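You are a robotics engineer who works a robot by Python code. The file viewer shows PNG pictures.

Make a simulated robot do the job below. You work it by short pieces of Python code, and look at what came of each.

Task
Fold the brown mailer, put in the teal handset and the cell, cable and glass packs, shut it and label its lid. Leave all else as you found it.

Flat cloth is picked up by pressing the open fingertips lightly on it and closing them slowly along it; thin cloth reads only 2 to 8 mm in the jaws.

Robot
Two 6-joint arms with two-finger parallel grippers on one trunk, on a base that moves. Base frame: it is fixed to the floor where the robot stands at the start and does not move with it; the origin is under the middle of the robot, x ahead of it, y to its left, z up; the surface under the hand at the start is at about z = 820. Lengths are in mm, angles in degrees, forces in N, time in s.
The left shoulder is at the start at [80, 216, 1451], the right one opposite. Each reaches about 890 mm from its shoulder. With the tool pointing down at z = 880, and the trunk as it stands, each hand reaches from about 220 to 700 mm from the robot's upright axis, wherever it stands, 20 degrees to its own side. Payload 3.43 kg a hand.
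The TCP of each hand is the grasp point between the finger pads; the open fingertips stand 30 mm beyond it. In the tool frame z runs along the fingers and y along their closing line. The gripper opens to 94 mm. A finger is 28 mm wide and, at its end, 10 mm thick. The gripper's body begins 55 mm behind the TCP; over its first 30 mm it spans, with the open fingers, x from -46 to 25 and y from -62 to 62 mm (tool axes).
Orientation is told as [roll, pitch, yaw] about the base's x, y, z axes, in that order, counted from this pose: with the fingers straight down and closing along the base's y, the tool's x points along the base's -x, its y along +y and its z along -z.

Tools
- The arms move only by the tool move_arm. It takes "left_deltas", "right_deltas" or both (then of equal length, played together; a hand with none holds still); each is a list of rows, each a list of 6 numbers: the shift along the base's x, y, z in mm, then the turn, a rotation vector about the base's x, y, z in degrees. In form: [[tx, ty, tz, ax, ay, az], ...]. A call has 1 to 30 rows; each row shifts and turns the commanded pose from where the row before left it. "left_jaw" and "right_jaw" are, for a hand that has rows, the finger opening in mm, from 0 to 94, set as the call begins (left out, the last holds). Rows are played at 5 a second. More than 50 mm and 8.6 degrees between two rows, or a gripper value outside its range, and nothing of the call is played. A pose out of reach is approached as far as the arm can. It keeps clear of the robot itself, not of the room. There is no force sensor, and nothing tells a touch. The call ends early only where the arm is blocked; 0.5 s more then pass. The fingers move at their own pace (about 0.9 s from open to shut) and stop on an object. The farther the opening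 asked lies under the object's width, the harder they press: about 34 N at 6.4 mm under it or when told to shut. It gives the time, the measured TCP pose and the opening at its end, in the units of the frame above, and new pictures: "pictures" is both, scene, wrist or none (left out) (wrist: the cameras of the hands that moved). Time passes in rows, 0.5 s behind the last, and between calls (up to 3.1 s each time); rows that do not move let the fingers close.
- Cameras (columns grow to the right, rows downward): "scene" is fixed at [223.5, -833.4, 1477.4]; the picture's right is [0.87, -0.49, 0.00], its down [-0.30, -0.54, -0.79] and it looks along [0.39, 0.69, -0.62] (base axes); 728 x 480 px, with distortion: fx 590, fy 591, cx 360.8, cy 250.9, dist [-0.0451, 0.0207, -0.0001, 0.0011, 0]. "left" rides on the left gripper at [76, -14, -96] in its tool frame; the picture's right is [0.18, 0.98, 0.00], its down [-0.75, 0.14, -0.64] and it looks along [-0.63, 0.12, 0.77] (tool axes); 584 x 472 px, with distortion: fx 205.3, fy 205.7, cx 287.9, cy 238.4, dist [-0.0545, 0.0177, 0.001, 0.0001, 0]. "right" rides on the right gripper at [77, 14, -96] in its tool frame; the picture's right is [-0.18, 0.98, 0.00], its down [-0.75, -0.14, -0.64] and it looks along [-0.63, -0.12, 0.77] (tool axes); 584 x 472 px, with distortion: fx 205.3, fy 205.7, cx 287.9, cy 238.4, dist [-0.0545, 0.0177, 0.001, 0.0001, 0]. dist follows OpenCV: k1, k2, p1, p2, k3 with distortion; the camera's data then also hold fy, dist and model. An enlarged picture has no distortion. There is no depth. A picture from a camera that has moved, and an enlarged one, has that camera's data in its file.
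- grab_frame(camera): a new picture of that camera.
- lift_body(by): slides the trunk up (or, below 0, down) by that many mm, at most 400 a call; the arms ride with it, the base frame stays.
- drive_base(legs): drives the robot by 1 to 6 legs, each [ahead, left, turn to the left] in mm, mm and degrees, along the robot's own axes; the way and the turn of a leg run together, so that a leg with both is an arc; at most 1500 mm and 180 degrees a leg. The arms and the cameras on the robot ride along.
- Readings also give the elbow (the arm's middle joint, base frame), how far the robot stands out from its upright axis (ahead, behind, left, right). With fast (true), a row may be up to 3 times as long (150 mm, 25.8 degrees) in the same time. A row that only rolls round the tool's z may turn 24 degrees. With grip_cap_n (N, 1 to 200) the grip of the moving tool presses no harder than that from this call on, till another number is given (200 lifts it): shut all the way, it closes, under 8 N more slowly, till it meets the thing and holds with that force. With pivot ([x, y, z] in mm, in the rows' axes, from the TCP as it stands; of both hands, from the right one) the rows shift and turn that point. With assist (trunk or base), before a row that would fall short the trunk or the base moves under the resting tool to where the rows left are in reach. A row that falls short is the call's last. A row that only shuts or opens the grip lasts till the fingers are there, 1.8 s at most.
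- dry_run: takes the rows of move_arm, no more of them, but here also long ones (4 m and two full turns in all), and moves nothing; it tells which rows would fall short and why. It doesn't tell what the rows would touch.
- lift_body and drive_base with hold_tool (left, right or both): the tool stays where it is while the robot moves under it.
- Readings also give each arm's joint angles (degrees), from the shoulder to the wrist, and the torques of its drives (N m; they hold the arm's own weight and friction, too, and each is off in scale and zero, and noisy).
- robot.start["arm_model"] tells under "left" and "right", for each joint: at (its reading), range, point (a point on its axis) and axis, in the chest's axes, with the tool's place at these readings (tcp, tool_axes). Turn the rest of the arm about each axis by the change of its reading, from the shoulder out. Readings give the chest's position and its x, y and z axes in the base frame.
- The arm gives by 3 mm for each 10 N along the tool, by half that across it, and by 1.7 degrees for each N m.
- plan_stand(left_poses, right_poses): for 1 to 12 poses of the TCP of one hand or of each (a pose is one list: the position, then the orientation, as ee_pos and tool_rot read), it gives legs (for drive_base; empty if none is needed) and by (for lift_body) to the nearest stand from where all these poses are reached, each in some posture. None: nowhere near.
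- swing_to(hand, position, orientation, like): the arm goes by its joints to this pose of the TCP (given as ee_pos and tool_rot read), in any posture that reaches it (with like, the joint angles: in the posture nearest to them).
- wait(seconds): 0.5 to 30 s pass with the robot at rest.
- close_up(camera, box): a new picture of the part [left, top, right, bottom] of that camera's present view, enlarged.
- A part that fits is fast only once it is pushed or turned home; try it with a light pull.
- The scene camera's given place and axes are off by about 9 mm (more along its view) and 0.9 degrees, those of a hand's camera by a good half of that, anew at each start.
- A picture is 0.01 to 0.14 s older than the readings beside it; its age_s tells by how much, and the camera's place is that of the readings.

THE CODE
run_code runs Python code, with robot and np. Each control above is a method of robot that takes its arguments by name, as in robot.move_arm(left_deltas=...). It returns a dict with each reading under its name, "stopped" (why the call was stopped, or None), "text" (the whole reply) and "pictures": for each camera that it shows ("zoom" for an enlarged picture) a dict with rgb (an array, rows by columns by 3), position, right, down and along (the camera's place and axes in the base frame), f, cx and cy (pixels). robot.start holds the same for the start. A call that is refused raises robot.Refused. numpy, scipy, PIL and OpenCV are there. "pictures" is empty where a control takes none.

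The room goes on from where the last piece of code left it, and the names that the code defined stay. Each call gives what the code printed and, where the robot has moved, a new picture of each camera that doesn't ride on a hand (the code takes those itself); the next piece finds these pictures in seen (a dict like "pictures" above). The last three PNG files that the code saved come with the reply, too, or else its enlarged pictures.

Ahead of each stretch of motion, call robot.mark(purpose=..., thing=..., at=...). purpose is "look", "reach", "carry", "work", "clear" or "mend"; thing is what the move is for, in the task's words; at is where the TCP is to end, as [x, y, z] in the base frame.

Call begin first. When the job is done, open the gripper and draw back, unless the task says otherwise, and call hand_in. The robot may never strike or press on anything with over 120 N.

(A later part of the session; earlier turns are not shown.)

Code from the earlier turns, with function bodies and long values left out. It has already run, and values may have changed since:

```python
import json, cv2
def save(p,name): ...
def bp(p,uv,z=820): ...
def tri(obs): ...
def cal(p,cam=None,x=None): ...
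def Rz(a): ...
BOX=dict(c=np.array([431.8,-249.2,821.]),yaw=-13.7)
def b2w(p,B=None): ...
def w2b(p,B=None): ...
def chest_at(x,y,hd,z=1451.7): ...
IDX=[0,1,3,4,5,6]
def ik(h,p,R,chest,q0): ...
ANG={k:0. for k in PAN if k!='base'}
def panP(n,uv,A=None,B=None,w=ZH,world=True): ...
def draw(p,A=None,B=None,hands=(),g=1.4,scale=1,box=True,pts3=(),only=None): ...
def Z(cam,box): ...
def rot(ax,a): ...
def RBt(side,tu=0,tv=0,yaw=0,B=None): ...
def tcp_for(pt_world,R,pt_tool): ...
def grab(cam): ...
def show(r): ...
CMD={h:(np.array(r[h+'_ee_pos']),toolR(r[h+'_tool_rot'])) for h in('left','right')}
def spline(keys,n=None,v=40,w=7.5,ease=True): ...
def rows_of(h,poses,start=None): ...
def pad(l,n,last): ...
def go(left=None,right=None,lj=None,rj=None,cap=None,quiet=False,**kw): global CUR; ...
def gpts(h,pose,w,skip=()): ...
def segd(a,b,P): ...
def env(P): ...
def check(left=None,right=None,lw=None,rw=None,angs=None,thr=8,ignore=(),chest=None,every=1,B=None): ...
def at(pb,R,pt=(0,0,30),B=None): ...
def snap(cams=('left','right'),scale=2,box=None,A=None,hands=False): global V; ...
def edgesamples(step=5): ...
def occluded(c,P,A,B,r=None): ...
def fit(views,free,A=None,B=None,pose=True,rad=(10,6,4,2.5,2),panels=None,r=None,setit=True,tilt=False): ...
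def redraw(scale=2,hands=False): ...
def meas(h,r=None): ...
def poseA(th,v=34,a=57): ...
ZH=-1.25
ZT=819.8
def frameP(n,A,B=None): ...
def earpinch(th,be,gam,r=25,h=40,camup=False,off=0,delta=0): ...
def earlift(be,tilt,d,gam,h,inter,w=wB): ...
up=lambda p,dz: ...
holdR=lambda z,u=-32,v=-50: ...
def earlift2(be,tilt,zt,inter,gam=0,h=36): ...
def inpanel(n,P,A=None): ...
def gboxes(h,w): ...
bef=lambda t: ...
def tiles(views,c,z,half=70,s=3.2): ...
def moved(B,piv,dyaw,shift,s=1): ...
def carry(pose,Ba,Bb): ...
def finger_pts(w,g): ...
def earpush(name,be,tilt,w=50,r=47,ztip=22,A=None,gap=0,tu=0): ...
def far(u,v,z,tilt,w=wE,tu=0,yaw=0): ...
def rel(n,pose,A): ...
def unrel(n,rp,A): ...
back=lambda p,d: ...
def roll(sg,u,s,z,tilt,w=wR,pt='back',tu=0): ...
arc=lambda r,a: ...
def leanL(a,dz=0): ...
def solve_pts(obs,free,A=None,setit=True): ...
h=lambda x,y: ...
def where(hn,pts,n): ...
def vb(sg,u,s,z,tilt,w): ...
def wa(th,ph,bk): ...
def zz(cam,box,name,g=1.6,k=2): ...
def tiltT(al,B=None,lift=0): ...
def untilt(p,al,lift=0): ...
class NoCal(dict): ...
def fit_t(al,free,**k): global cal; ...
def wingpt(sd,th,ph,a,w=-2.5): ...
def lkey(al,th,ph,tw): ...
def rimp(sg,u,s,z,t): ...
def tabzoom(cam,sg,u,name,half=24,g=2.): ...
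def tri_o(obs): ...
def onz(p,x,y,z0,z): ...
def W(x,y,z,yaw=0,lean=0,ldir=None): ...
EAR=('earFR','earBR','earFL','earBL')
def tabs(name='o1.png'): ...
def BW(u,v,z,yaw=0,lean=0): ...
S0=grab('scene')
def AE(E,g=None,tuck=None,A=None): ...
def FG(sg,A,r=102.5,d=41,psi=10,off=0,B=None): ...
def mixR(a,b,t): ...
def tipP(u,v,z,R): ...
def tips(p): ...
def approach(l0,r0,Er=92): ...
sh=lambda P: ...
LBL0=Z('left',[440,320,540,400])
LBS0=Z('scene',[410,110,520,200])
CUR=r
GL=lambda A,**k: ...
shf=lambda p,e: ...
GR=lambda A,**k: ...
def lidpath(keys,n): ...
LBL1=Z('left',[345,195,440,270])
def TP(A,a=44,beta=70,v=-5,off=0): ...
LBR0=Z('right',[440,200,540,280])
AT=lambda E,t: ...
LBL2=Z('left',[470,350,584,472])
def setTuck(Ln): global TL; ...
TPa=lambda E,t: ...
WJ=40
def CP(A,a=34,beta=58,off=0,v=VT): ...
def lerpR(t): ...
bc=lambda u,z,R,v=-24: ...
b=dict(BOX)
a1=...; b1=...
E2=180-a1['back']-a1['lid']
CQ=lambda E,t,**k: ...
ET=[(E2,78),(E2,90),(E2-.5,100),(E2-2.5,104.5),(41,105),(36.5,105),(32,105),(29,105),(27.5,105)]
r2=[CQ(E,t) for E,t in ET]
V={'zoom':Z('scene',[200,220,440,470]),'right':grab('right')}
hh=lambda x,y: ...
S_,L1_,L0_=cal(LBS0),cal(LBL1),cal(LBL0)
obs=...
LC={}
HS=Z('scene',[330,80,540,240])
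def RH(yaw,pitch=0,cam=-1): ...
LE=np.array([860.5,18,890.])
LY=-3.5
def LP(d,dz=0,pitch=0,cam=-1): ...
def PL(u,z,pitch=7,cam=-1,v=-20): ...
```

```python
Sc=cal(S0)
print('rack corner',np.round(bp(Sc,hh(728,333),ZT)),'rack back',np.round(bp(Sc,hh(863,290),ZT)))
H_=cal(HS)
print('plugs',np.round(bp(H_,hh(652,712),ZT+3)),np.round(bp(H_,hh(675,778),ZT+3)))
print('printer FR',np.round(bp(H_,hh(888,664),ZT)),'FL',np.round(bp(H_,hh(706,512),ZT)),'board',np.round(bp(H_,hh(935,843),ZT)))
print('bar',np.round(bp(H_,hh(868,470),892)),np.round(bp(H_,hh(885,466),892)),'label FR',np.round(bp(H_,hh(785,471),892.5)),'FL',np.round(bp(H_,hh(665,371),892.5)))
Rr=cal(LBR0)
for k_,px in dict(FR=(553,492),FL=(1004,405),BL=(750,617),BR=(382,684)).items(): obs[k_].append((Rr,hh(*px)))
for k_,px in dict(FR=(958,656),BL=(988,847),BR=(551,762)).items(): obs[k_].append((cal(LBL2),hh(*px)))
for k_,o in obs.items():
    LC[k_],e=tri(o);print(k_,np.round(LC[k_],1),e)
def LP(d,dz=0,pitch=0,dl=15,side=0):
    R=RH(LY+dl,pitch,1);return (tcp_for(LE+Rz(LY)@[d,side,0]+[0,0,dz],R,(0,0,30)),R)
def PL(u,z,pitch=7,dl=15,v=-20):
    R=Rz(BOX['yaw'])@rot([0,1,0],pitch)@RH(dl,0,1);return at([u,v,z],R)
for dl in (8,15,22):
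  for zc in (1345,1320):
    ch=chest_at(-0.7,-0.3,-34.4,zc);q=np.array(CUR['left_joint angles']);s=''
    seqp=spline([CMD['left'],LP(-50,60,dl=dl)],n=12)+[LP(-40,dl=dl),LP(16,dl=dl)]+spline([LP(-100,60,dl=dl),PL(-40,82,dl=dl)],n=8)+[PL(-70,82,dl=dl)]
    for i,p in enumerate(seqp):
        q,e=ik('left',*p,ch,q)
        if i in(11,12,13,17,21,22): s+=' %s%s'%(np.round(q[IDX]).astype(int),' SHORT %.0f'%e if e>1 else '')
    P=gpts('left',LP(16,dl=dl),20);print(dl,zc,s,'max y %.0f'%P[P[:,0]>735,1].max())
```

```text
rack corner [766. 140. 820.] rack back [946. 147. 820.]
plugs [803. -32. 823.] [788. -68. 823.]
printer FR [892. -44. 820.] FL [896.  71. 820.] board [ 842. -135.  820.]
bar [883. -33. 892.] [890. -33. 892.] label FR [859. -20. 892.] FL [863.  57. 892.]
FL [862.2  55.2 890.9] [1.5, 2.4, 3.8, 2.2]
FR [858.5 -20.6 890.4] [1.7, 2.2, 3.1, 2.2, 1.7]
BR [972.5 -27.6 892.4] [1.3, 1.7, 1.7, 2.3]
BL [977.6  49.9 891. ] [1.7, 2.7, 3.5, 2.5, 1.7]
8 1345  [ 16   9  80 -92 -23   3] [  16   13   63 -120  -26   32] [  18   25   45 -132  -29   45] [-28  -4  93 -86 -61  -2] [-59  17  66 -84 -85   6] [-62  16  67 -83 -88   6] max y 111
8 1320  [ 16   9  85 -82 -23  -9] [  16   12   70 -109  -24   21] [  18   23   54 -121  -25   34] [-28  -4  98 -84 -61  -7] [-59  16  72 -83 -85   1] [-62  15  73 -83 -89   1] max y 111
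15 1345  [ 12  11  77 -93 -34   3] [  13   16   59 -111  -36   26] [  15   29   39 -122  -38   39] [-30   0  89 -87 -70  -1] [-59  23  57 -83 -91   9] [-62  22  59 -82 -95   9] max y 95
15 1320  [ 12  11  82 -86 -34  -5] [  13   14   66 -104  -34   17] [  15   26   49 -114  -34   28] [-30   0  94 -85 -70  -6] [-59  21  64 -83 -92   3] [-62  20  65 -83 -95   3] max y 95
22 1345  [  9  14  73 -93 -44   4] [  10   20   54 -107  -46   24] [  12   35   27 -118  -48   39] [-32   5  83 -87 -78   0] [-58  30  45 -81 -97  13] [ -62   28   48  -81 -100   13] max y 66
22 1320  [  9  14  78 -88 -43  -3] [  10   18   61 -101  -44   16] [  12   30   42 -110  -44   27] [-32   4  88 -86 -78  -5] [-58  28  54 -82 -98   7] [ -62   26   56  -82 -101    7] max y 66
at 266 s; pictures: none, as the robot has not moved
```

```python
DL=12
def LP(d,dz=0,pitch=0,side=0):
    R=RH(LY+DL,pitch,1);return (tcp_for(LE+Rz(LY)@[d,side,0]+[0,0,dz],R,(0,0,30)),R)
def RP_(E,beta,off=-1.0,r=114,v=-23):
    R=RBt((0,-1),tu=-(90-beta));p=panP('lid',[139.5+r,v],AT(E,95),w=ZH-1.25-off)
    return (tcp_for(p,R,(0,-WJ/2,30)),R)
rr=[CQ(24.5,105),CQ(21.5,105),RP_(19.5,52),RP_(17,60),RP_(13.5,68),RP_(9.5,75),RP_(5.5,80),RP_(2,82),RP_(0,82),RP_(-0.5,82)]
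Es=[24.5,21.5,19.5,17,13.5,9.5,5.5,2,0,-.5]
for p in rr: print(np.round(w2b(p[0]+p[1]@[0,20,30]),1),np.round(w2b(p[0]+p[1]@[0,30,30]),1),np.round(w2b(p[0]+p[1]@[0,-20,30]),1))
g=CMD['left'];pre=LP(-48,122)
kl=[g,tipP(104,45,105,mixR(g[1],pre[1],0.12)),(np.array([660,-130,1015.]),mixR(g[1],pre[1],0.6)),pre]
l=[g]*4+spline(kl,v=42,w=7.8)
print(len(l))
check(l,rr,[76]*5+[60,40,22],40,angs=[AT(E,98) for E in Es],ignore=EAR+('back','tuck'),thr=5)
```

```text
[-62.8 -23.   91.9] [-70.6 -23.   85.6] [-31.7 -23.  117.1]
[-63.9 -23.   84.9] [-71.4 -23.   78.2] [-34.2 -23.  111.7]
[-68.5 -23.   80.9] [-76.4 -23.   74.8] [-37.  -23.  105.5]
[-73.2 -23.   80.8] [-81.8 -23.   75.8] [-38.5 -23.  100.8]
[-77.5 -23.   79.1] [-86.7 -23.   75.4] [-40.4 -23.   94.1]
[-80.6 -23.   76. ] [-90.3 -23.   73.4] [-42.  -23.   86.3]
[-82.4 -23.   71.5] [-92.3 -23.   69.7] [-43.  -23.   78.4]
[-83.1 -23.   65.9] [-93.  -23.   64.5] [-43.5 -23.   71.5]
[-83.2 -23.   61.9] [-93.1 -23.   60.5] [-43.6 -23.   67.5]
[-83.2 -23.   60.9] [-93.1 -23.   59.5] [-43.6 -23.   66.5]
20
 0 |L J[-17  39  40   9 -74  32] lid:tip 1.7 |R J[-18  -7 108   0 -63 -90] lid:tip 3.9 |hands 33
 1 |L J[-17  39  40   9 -74  32] lid:tip 1.6 |R J[-18  -8 108   0 -57 -90] lid:tip 3.9 |hands 38
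 2 |L J[-17  39  40   9 -74  32] lid:tip 1.6 |R J[-18  -7 107   0 -62 -90] lid:tip 1.7
 3 |L J[-17  39  40   9 -74  32] lid:tip 1.6 |R J[-18  -3 106   0 -73 -90] lid:tip 1.9 |hands 37
 4 |L J[-18  38  48   4 -81  32] |R J[-18   1 103   0 -82 -90] lid:tip 1.8 |hands 26
 5 |L J[-19  37  56  -2 -88  30] |R J[-18   5  99   0 -89 -90] lid:tip 1.5 |hands 31
 6 |L J[-19  36  60  -9 -91  26] |R J[-18   8  95   0 -93 -90] lid:tip 1.3
 7 |L J[-19  34  65 -16 -94  22] |R J[-18   9  93   0 -94 -90] lid:tip 1.1
 8 |L J[-18  31  70 -22 -95  16] |R J[-18   9  92   0 -93 -90] lid:tip 1.0
 9 |L J[-17  28  76 -29 -94  10] |R J[-18   9  92   0 -93 -90] lid:tip 1.0
10 |L J[-16  24  80 -35 -92   4] |R J[-18   9  92   0 -93 -90] lid:tip 1.0
11 |L J[-14  21  84 -40 -88  -1] |R J[-18   9  92   0 -93 -90] lid:tip 1.0
12 |L J[-12  17  86 -45 -83  -5] |R J[-18   9  92   0 -93 -90] lid:tip 1.0
13 |L J[ -9  15  86 -50 -76  -8] |R J[-18   9  92   0 -93 -90] lid:tip 1.0
14 |L J[ -6  12  86 -56 -68  -9] |R J[-18   9  92   0 -93 -90] lid:tip 1.0
15 |L J[ -2  11  84 -62 -59  -9] |R J[-18   9  92   0 -93 -90] lid:tip 1.0
16 |L J[  2  10  82 -69 -50  -7] |R J[-18   9  92   0 -93 -90] lid:tip 1.0
17 |L J[  7  10  78 -80 -40  -1] |R J[-18   9  92   0 -93 -90] lid:tip 1.0
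18 |L J[ 12  11  72 -97 -32  11] |R J[-18   9  92   0 -93 -90] lid:tip 1.0
19 |L J[  14   12   69 -106  -30   18] |R J[-18   9  92   0 -93 -90] lid:tip 1.0
at 266 s; pictures: none, as the robot has not moved
```

```python
eR=np.array([-0.6,1.0,-0.5])
go(right=[rr[0],rr[1]]+[shf(p,eR) for p in rr[2:5]]);ANG.update(AT(13.5,96))
V={'zoom':Z('scene',[200,220,440,470]),'right':grab('right')}
redraw()
```

```text
t 267.3 stopped None
  left [ 531.3 -338.3  893.5] [-10.2, 0.2, -17.9] w 76.2 B [87.4 27.3 71.2] err [0.4 1.3 1.7] rot 0.5 
     q [-16.7, 39.0, 0.0, 41.0, 8.9, -74.8, 31.1] tq [0.25, 17.88, 1.27, 5.24, -0.12, 0.25, 0.14]
  right [ 365.7 -345.2  935.6] [-22.5, 0.1, 74.6] w 40.4 B [-70.2 -24.1 113.3] err [-0.9 -0.1 -1.6] rot 0.6 
     q [-18.1, 0.9, 0.0, 103.4, 0.1, -81.8, -90.7] tq [0.1, 9.2, -0.41, 5.32, 0.15, -0.02, 0.11]
  chest [-0.2, -0.5, 1444.9] [-1.5, -1.2, -34.4]
at 267 s; pictures: scene, o1.png, o2.png
```

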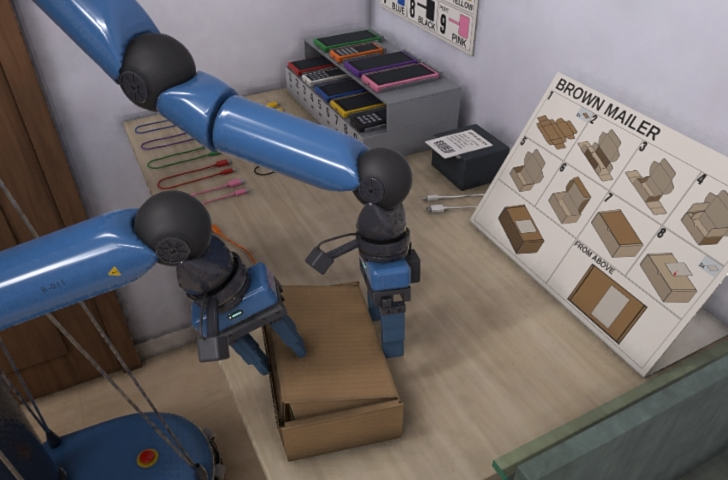

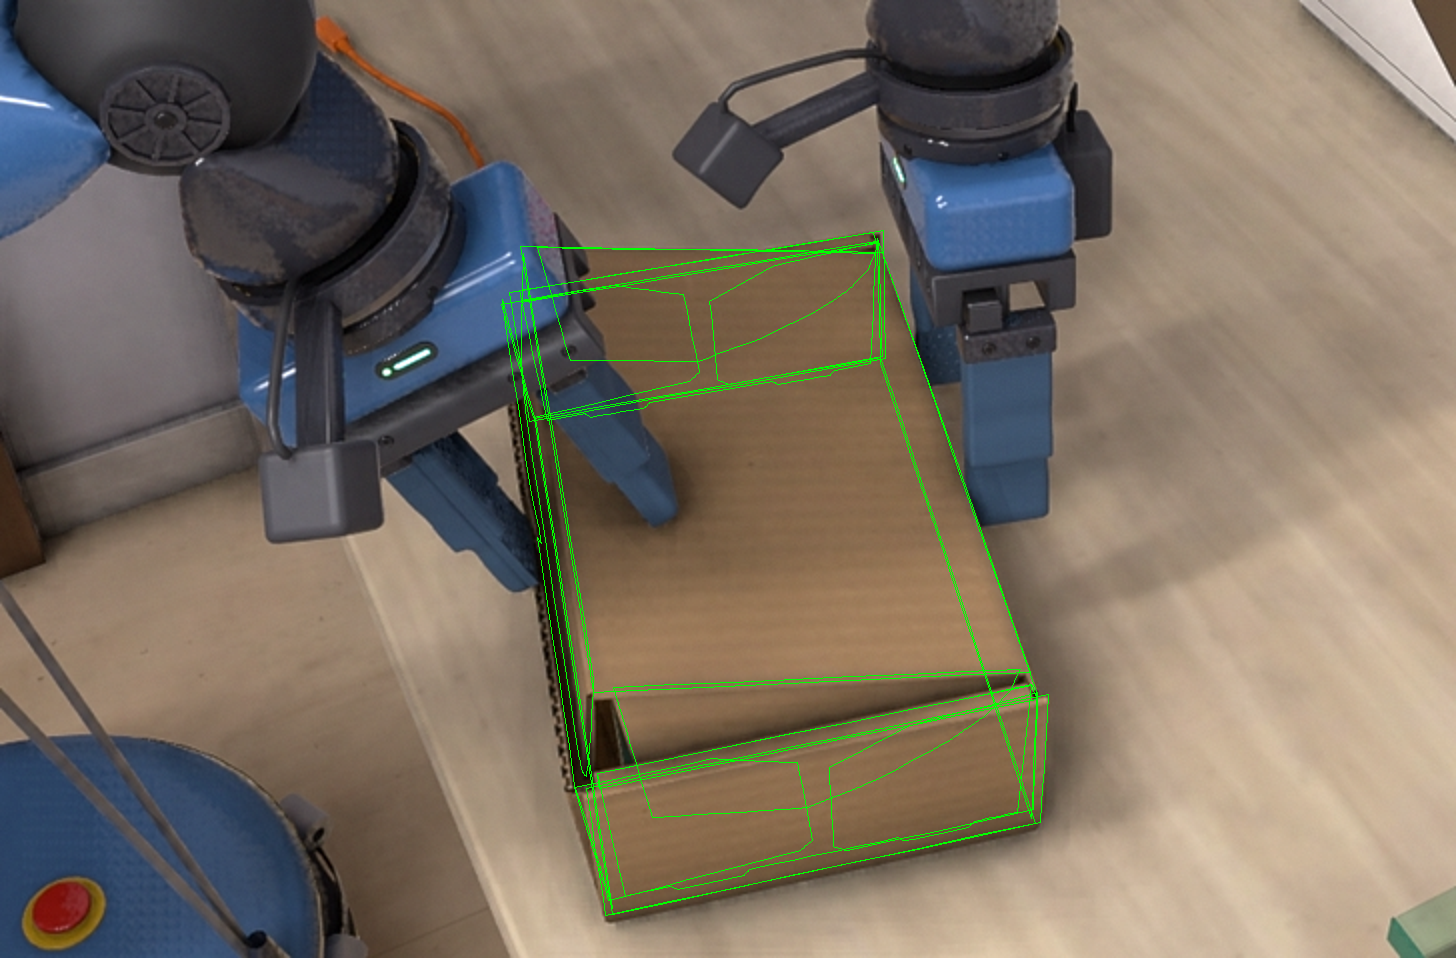

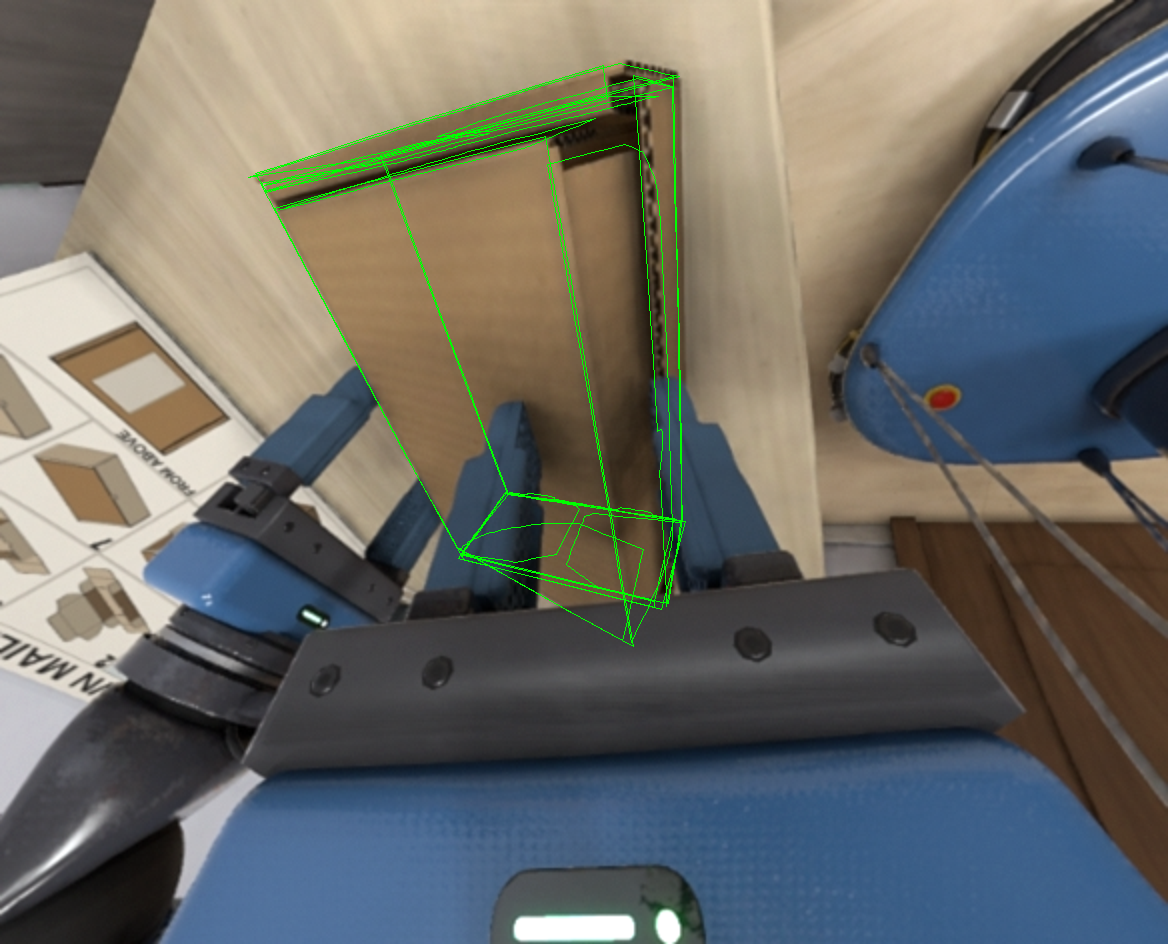

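```python
eR=np.array([-0.8,0,-1.2])
r2=[shf(RP_(E,b_,v=-23.5),eR) for E,b_ in[(10.5,74),(7,79),(4,81),(1.5,82),(0,82),(-0.5,82)]]
g=CMD['left']
kl=[g,tipP(108,48,100,mixR(g[1],pre[1],0.12)),(np.array([660,-130,1015.]),mixR(g[1],pre[1],0.6)),pre]
l=spline(kl,v=42,w=7.8)
check(l[:5],r2[:5],76,40,angs=[AT(E,94) for E in (10.5,7,4,1.5,0)],ignore=EAR+('tuck',),thr=5)
print(robot.dry_run(left_deltas=rows_of('left',l),right_deltas=rows_of('right',pad(r2,len(l),None)))['text'])
robot.mark(purpose='work',thing='lid of the brown mailer (press shut); left hand on its way to the label',at=[float(x) for x in r2[-1][0]])
go(l,r2,lj=24);ANG.update(AT(0,90))
V={'zoom':Z('scene',[220,260,440,470]),'right':grab('right'),'left':grab('left')}
redraw()
where('right',[(-20,30)],'lid')
```

```text
0 |L J[-17  38  47   4 -80  32] |R J[-18   5 100   0 -89 -90] lid:tip 2.5 |hands 21
 1 |L J[-18  37  55  -2 -87  30] |R J[-18   8  96   0 -93 -90] lid:tip 2.4 |hands 30
 2 |L J[-19  36  59  -9 -90  26] |R J[-18   9  94   0 -94 -90] lid:tip 2.2
 3 |L J[-18  34  64 -16 -93  21] |R J[-18   9  93   0 -94 -90] lid:tip 2.2
 4 |L J[-18  31  69 -22 -94  16] |R J[-18   9  92   0 -94 -90] lid:tip 2.1
every row is in reach
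t 271.0 stopped None
  left [ 779.7   18.  1012.3] [89.9, 0.6, -81.5] w 24.2 B [230.2 437.5 190. ] err [-3.2  1.5  0.3] rot 0.6 
     q [13.8, 11.4, 0.0, 70.0, -104.8, -30.2, 16.5] tq [-0.19, 11.04, 1.3, 6.51, -0.78, -0.28, 0.05]
  right [ 368.2 -346.2  916. ] [-8.5, 0.1, 74.5] w 40.2 B [-67.5 -24.4  93.7] err [-1.  -0.9 -0.9] rot 0.5 
     q [-18.2, 8.9, 0.0, 92.4, -0.1, -92.9, -90.6] tq [-0.17, 11.81, -0.26, 5.94, 0.15, 0.15, 0.13]
  chest [-0.6, -0.3, 1444.9] [-1.5, -1.2, -34.4]
-20 30 [-43.3 -24.4  67. ] [253.2 -24.4  -1. ]
at 271 s; pictures: scene, o1.png, o2.png, o3.png
```

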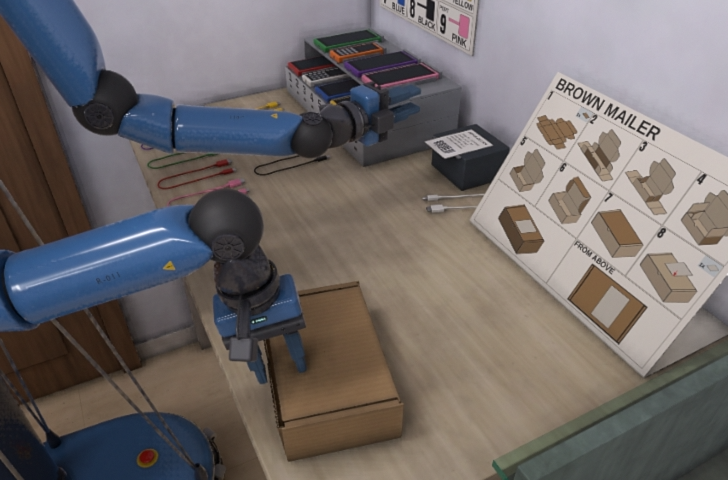

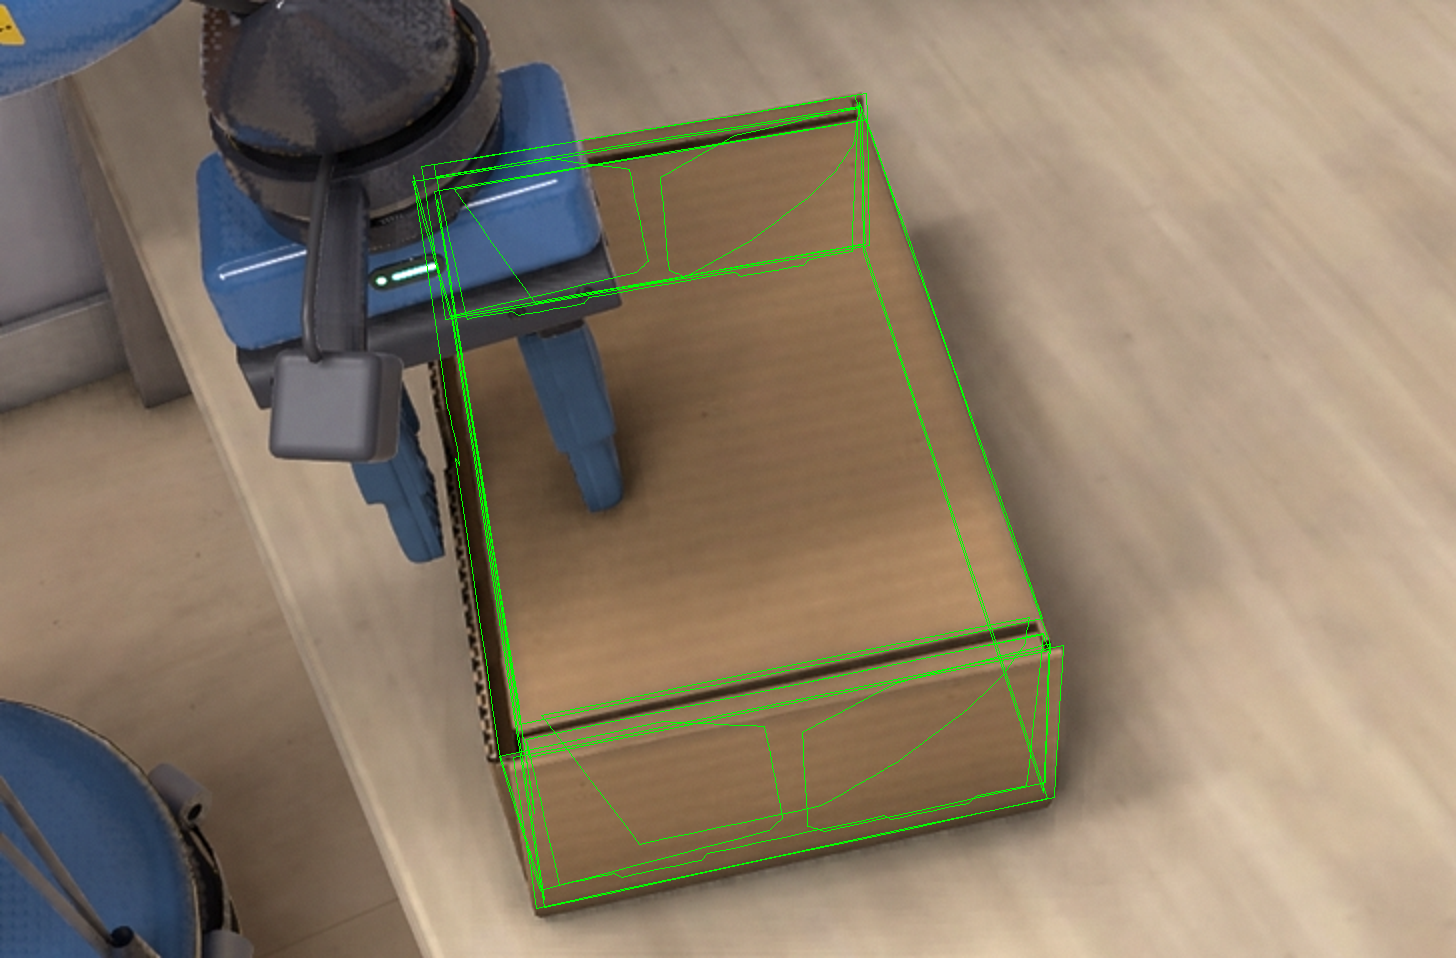

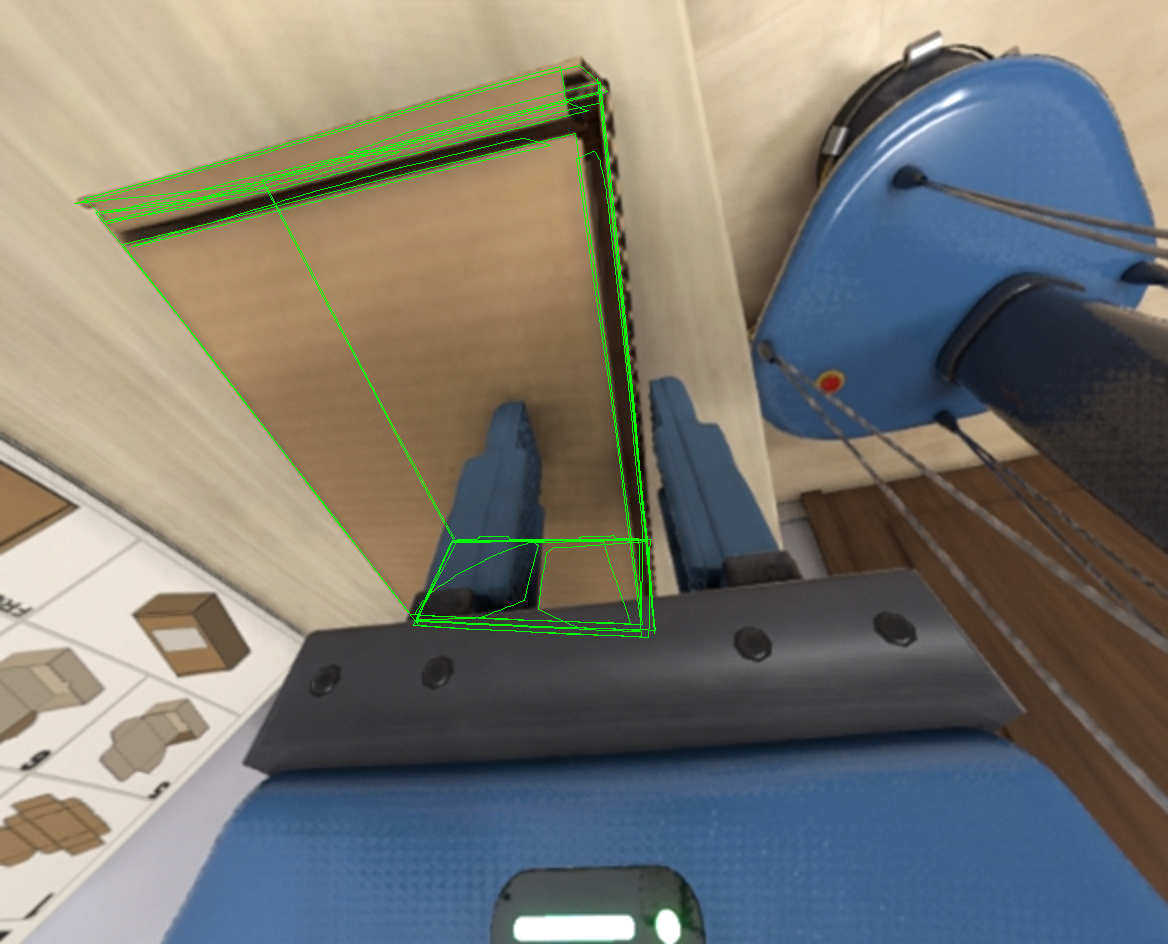

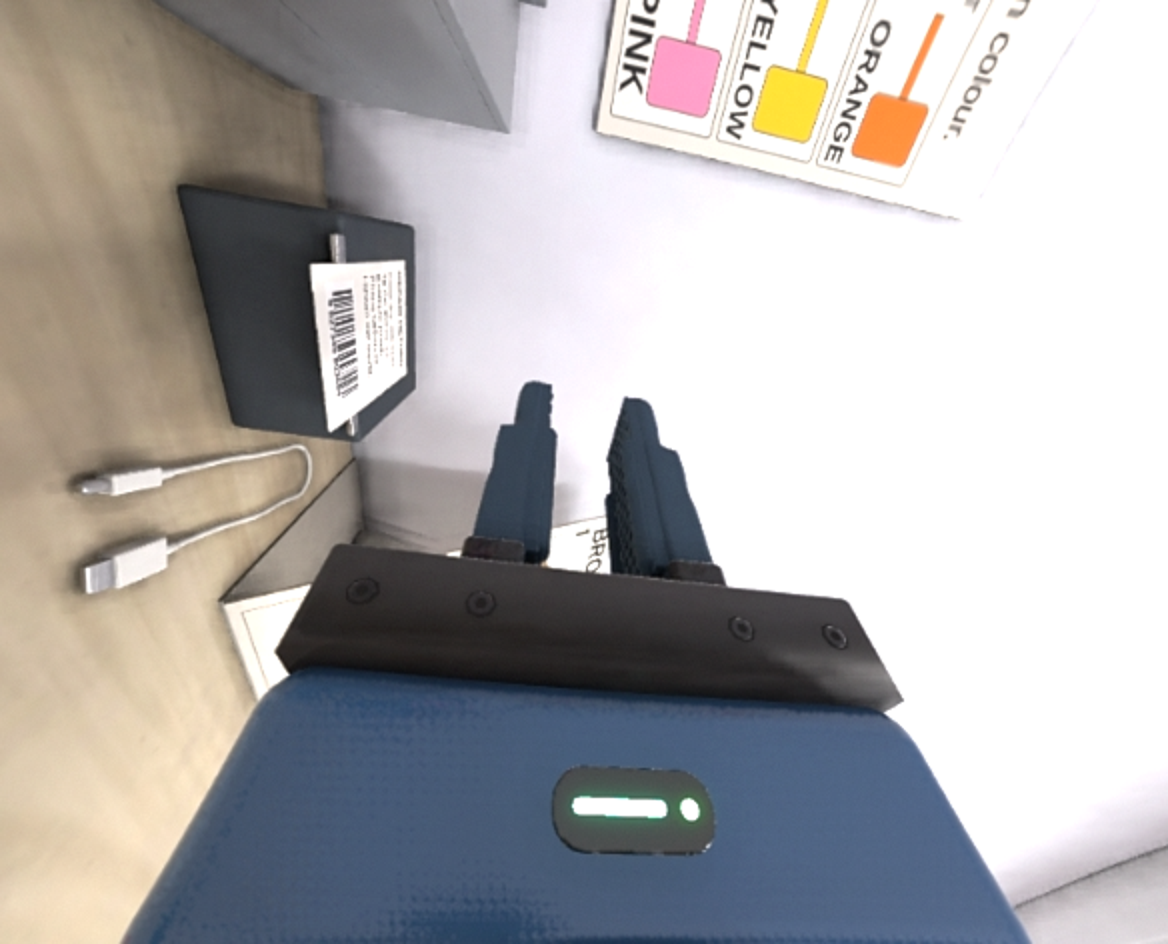

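```python
p=zz('scene',[265,375,375,465],'o1.png',g=1.7,k=2)
p=zz('right',[230,15,350,115],'o2.png',g=1.5,k=2)
LBL3=zz('left',[80,80,250,230],'o3.png',g=1.0,k=2)
```

```text
at 271 s; pictures: o1.png, o2.png, o3.png
```

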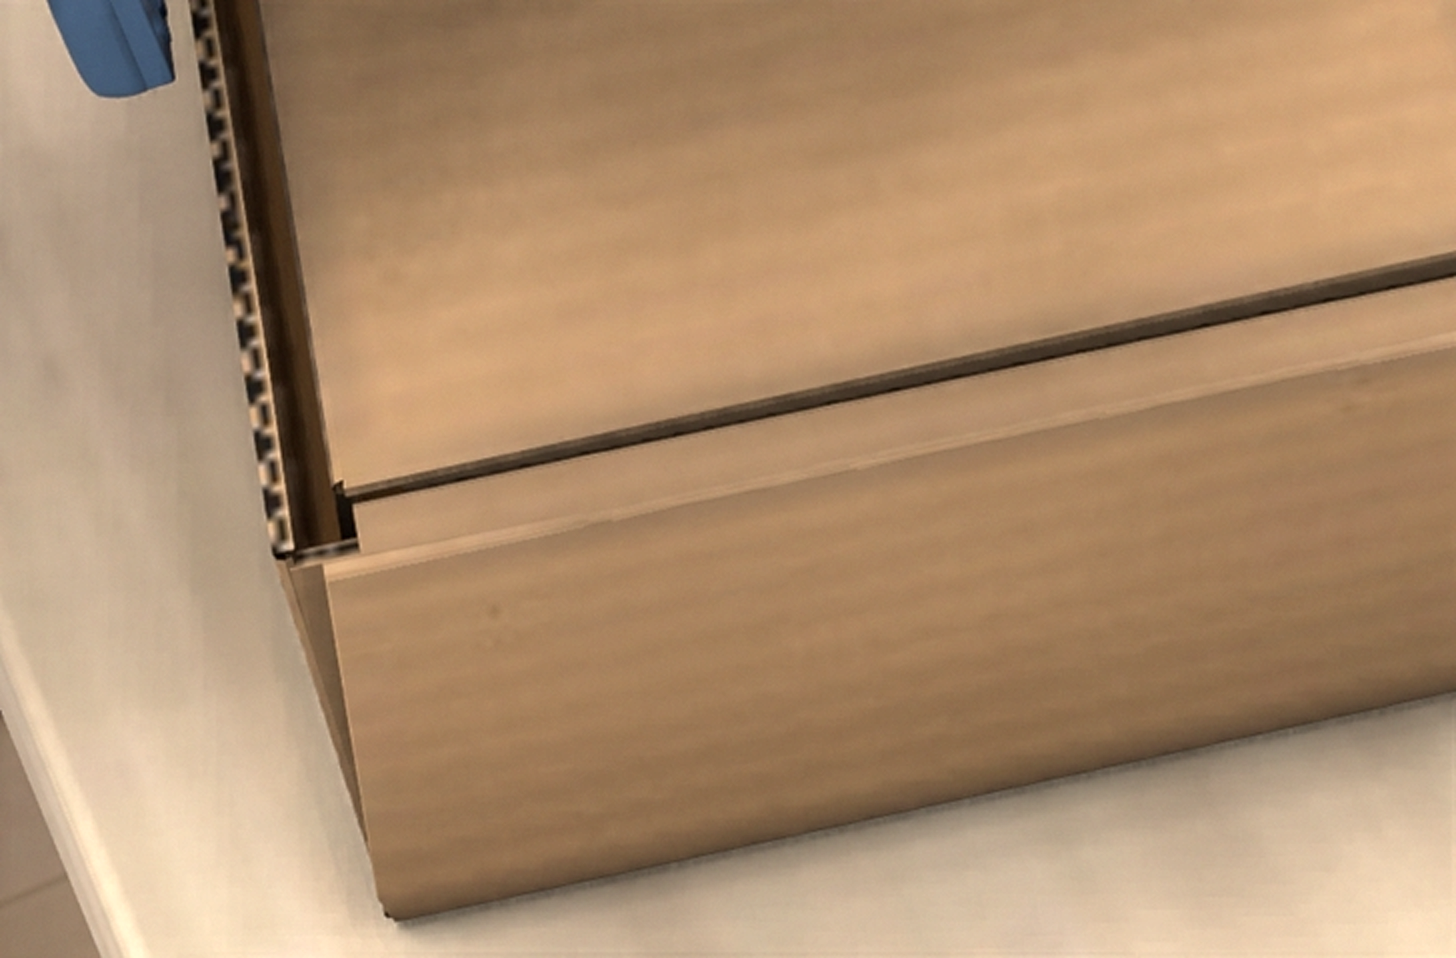

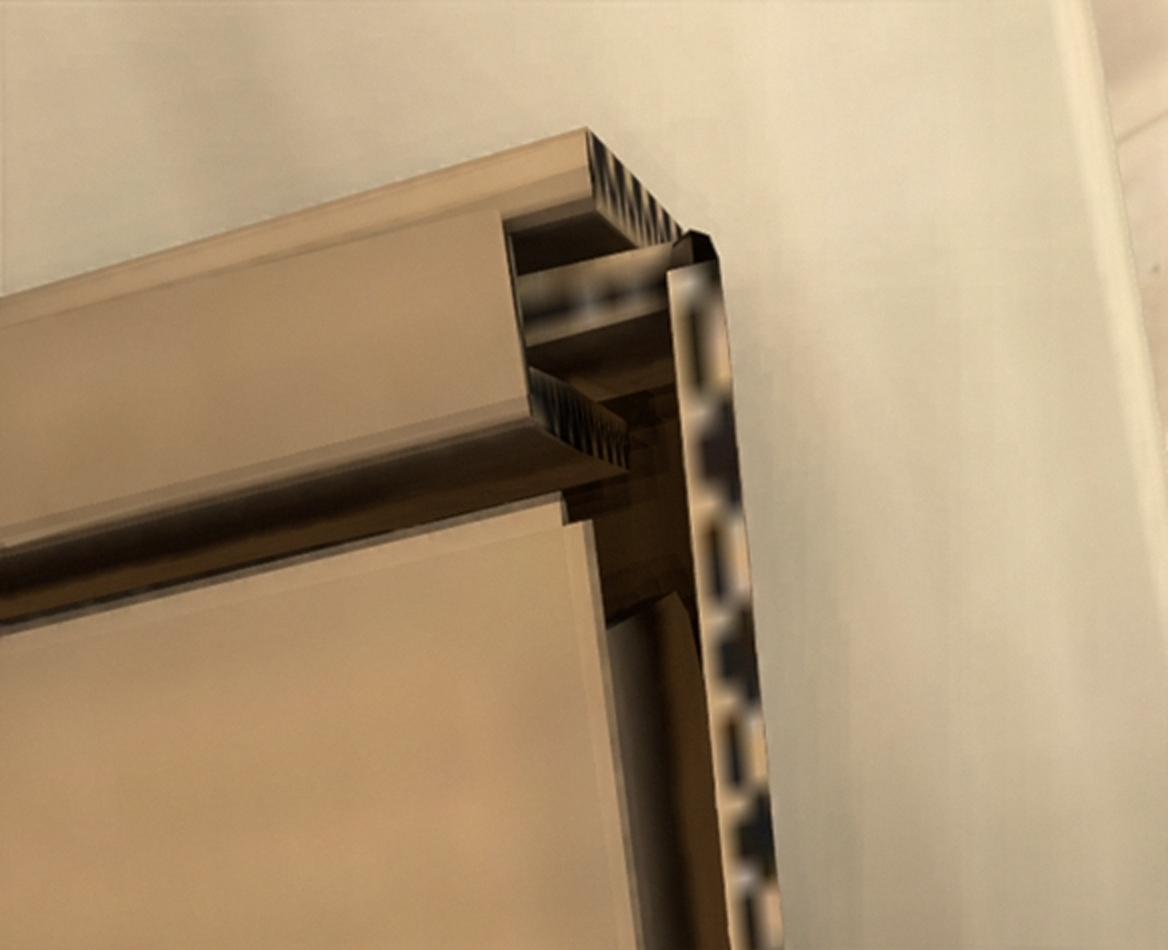

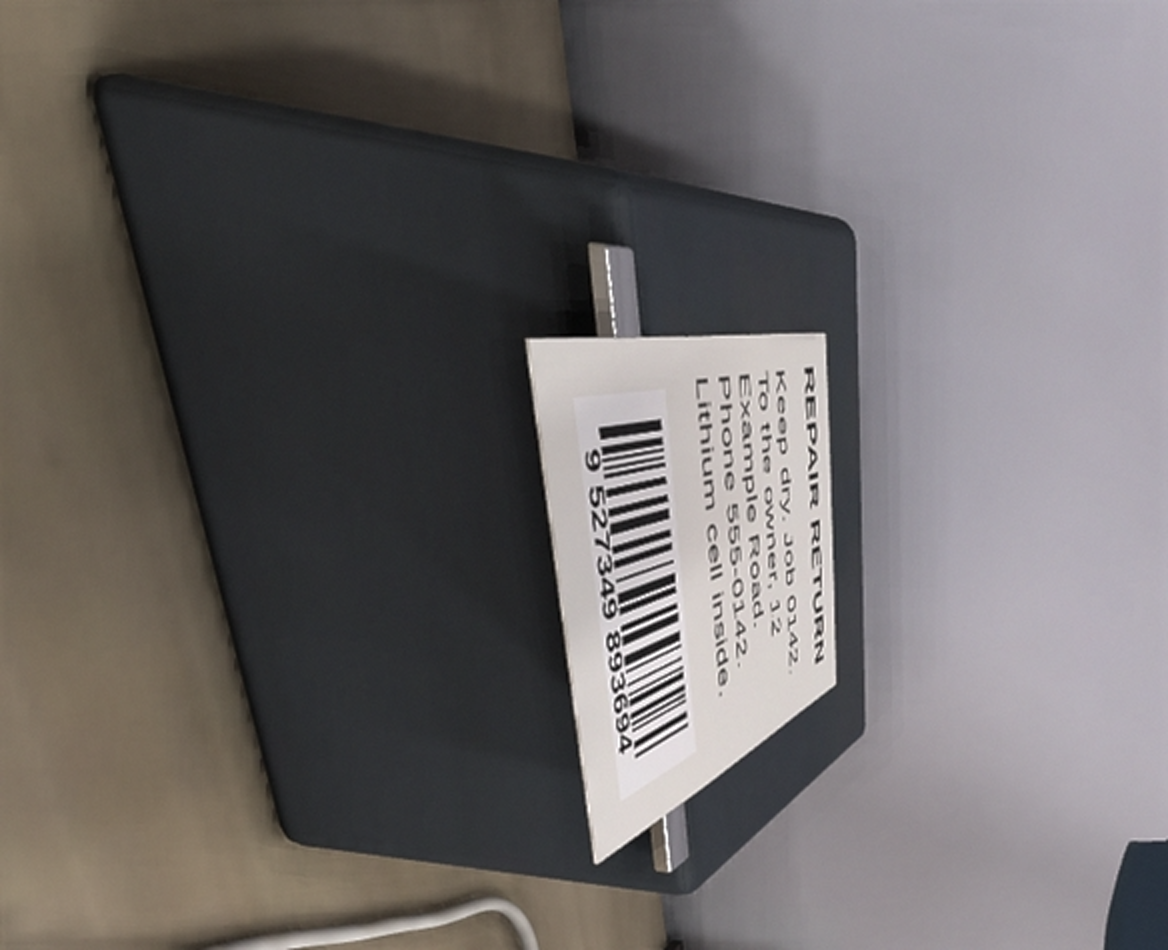

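```python
for k_,px in dict(FL=(526,339),FR=(596,864),BL=(825,333),BR=(836,685)).items(): obs[k_].append((cal(LBL3),hh(*px)))
for k_,o in obs.items():
    LC[k_],e=tri(o);print(k_,np.round(LC[k_],1),e)
g=CMD['right'];Rv=RBt((0,-1),tu=-3)
hovR=at([42,-22,128],Rv)
r1=spline([g,up(g,22),hovR],v=40)
robot.mark(purpose='clear',thing='lid of the brown mailer',at=[float(x) for x in hovR[0]])
go(right=r1,quiet=True)
robot.mark(purpose='reach',thing='label',at=[float(x) for x in LP(16)[0]])
z0=CUR['chest position'][2]
r=robot.lift_body(by=-114,hold_tool='right');CUR=r;dz=r['chest position'][2]-z0;print('dz',dz)
CMD['left']=up(CMD['left'],dz);show(r)
V={'zoom':Z('scene',[220,260,440,470]),'right':grab('right')}
redraw()
LBL4=zz('left',[200,80,370,260],'o3.png',g=1.0,k=2)
```

```text
FL [860.9  53.8 892. ] [1.5, 2.2, 4.5, 1.6, 2.2]
FR [857.2 -21.7 891.5] [1.5, 1.6, 3.8, 1.5, 2.4, 3.1]
BR [971.3 -28.4 893.2] [1.1, 1.6, 1.3, 2.9, 1.8]
BL [975.   48.  892.3] [2.1, 2.1, 4.1, 2.0, 2.3, 2.4]
dz -97.30000000000018
t 274.4 stopped None
  left [781.9  18.7 914.2] [89.9, 0.5, -81.5] w 24.2 B [232.2 438.7  91.9] err [-1.   2.2 -0.5] rot 0.5 
     q [13.8, 11.5, 0.0, 69.8, -104.9, -30.3, 16.7] tq [0.23, 11.8, 1.32, 6.05, -0.93, -0.27, 0.15]
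  right [ 473.  -372.6  980.3] [-3.2, 0.2, 74.4] w 40.0 B [ 40.6 -21.5 158. ] err [0.3 0.4 0. ] rot 0.3 
     q [-18.6, 34.9, 0.0, 82.6, -0.2, -114.1, -90.3] tq [-0.31, 19.67, -0.09, 6.11, 0.14, 0.27, 0.13]
  chest [0.6, 0.3, 1347.6] [-1.5, -1.2, -34.4]
at 274 s; pictures: scene, o1.png, o2.png, o3.png
```

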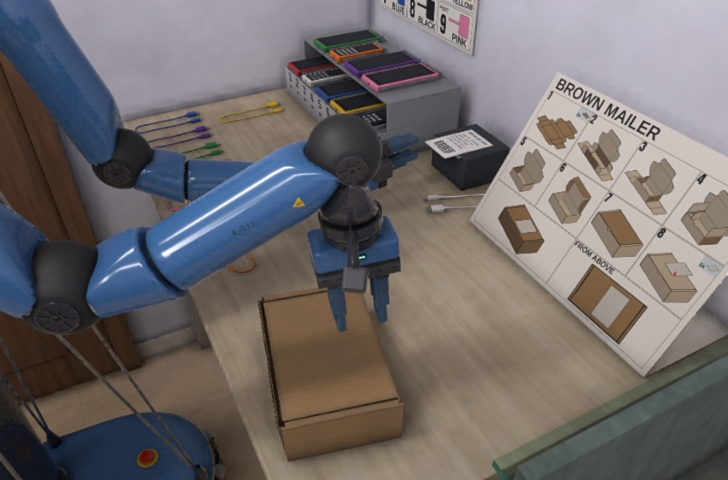

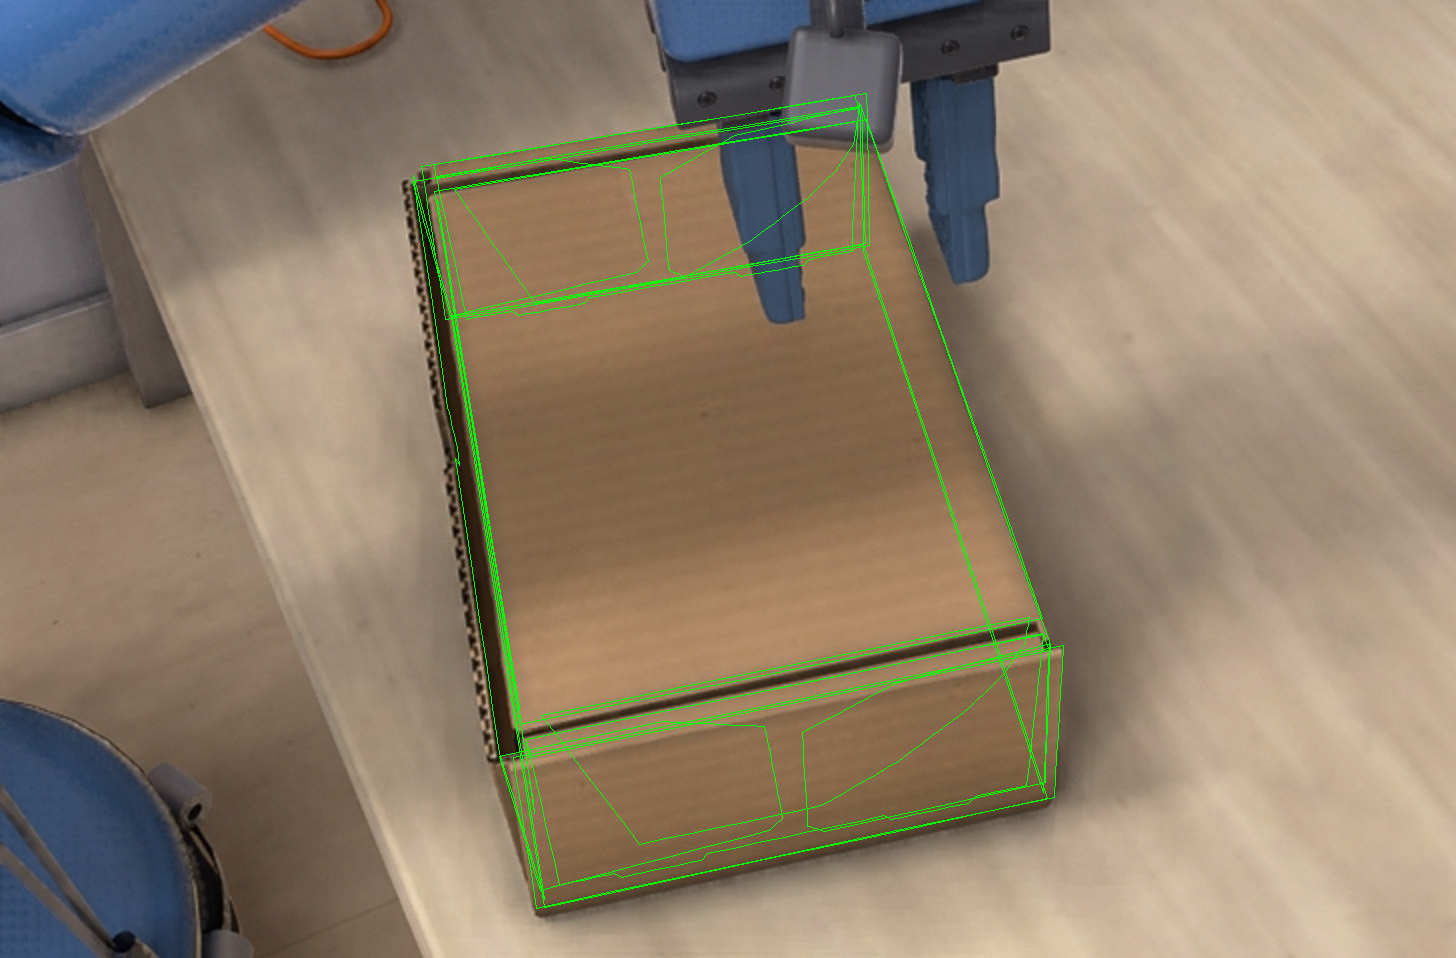

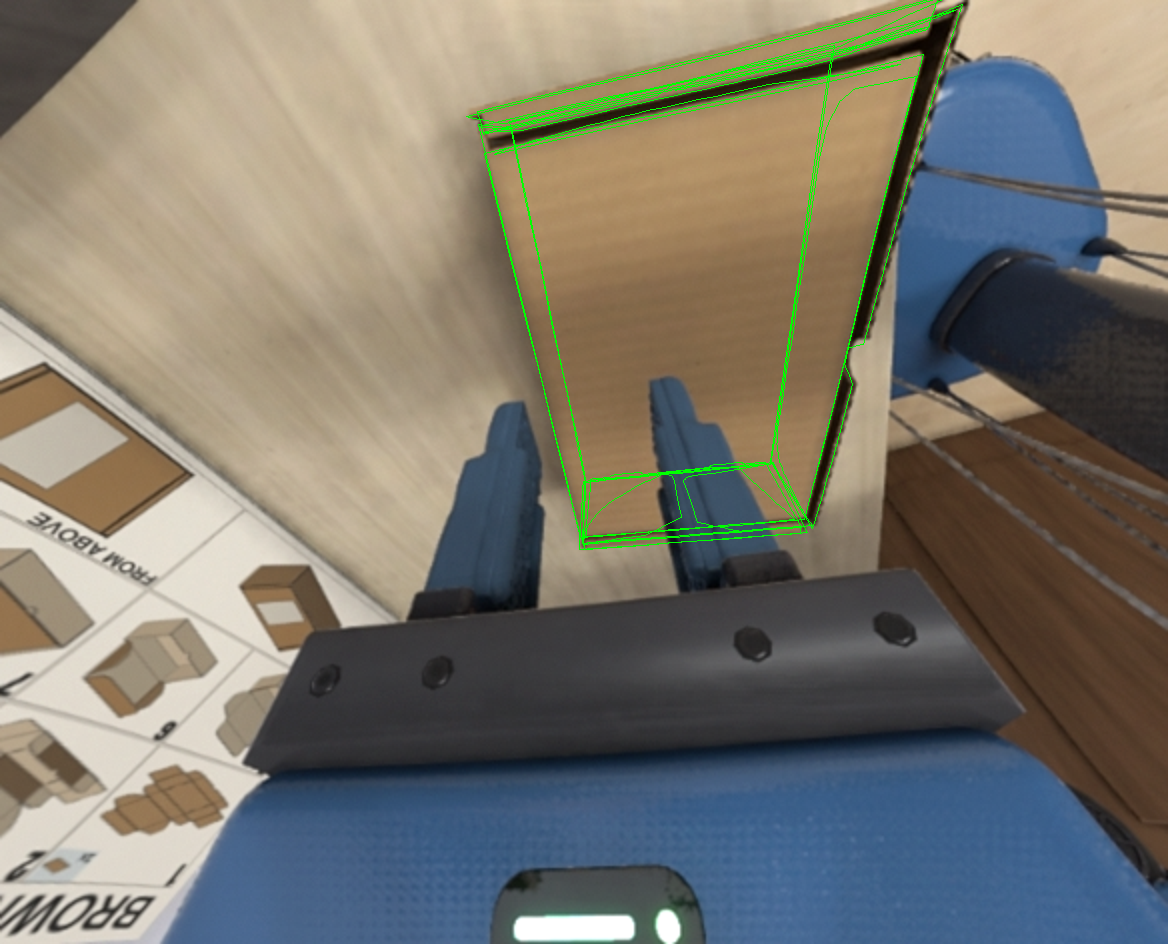

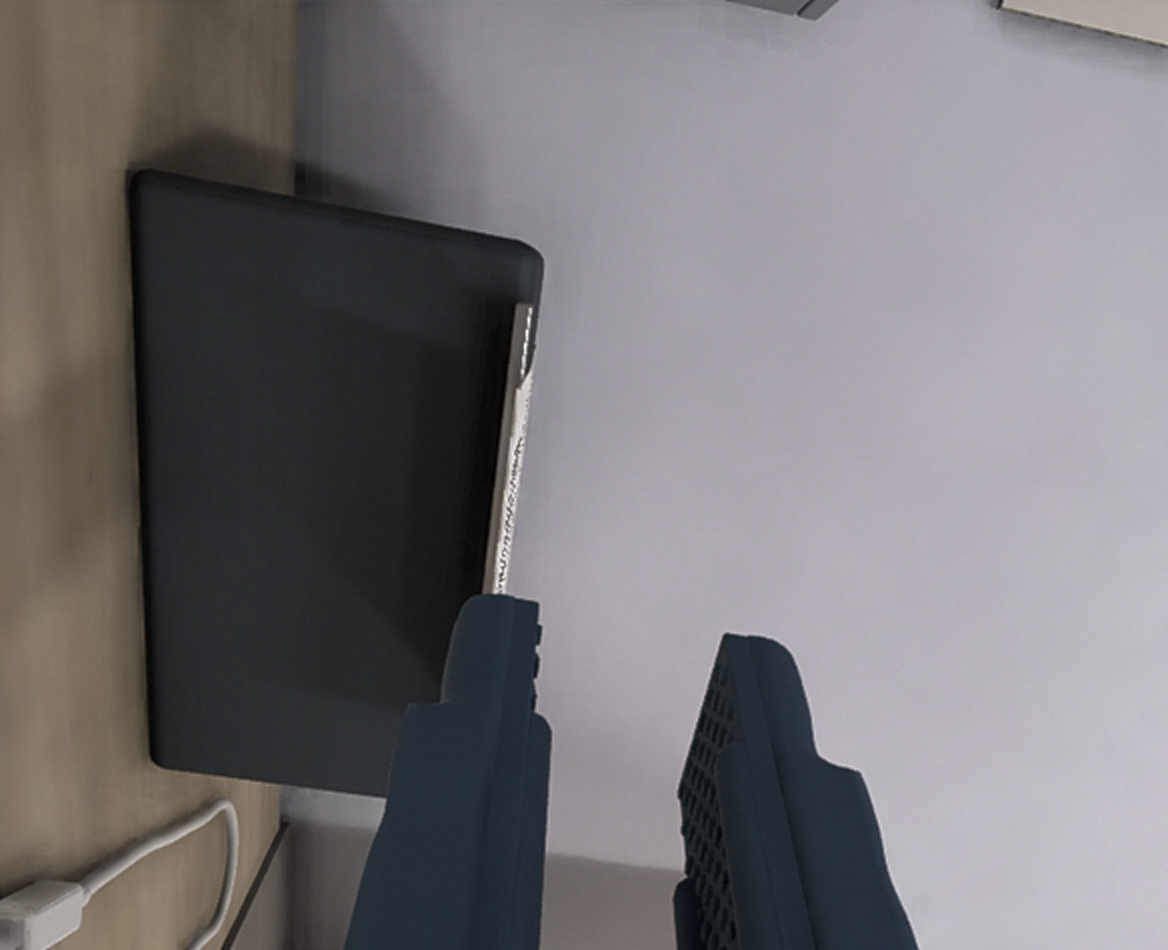

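```python
p=zz('left',[262,135,292,165],'o1.png',g=1.0,k=2);LBL5=p
C3,C4=cal(LBL3),cal(LBL4)
X,e=tri([(C3,hh(526,339)),(C4,hh(519,388))]);print('FL',np.round(X,1),e)
for z in (X[2],):
    for k_,px in dict(FL=(526,339),FR=(596,864),BL=(825,333),BR=(836,685)).items():
        zz_=z if k_[0]=='F' else z+1
        print(k_,np.round(bp(C3,hh(*px),zz_),1))
    print('bar',np.round(bp(C3,hh(606,245),z+.5),1),np.round(bp(C3,hh(671,871),z+.5),1))
print(np.round(C4['position'],1))
```

```text
FL [865.1  52.3 892.1] [0.2, 0.2]
FL [865.1  52.5 892.1]
FR [862.3 -24.8 892.1]
BL [979.4  46.5 893.1]
BR [977.1 -30.8 893.1]
bar [889.   63.4 892.6] [885.7 -37.5 892.6]
[673.5  81.6 896.4]
at 274 s; pictures: o1.png
```

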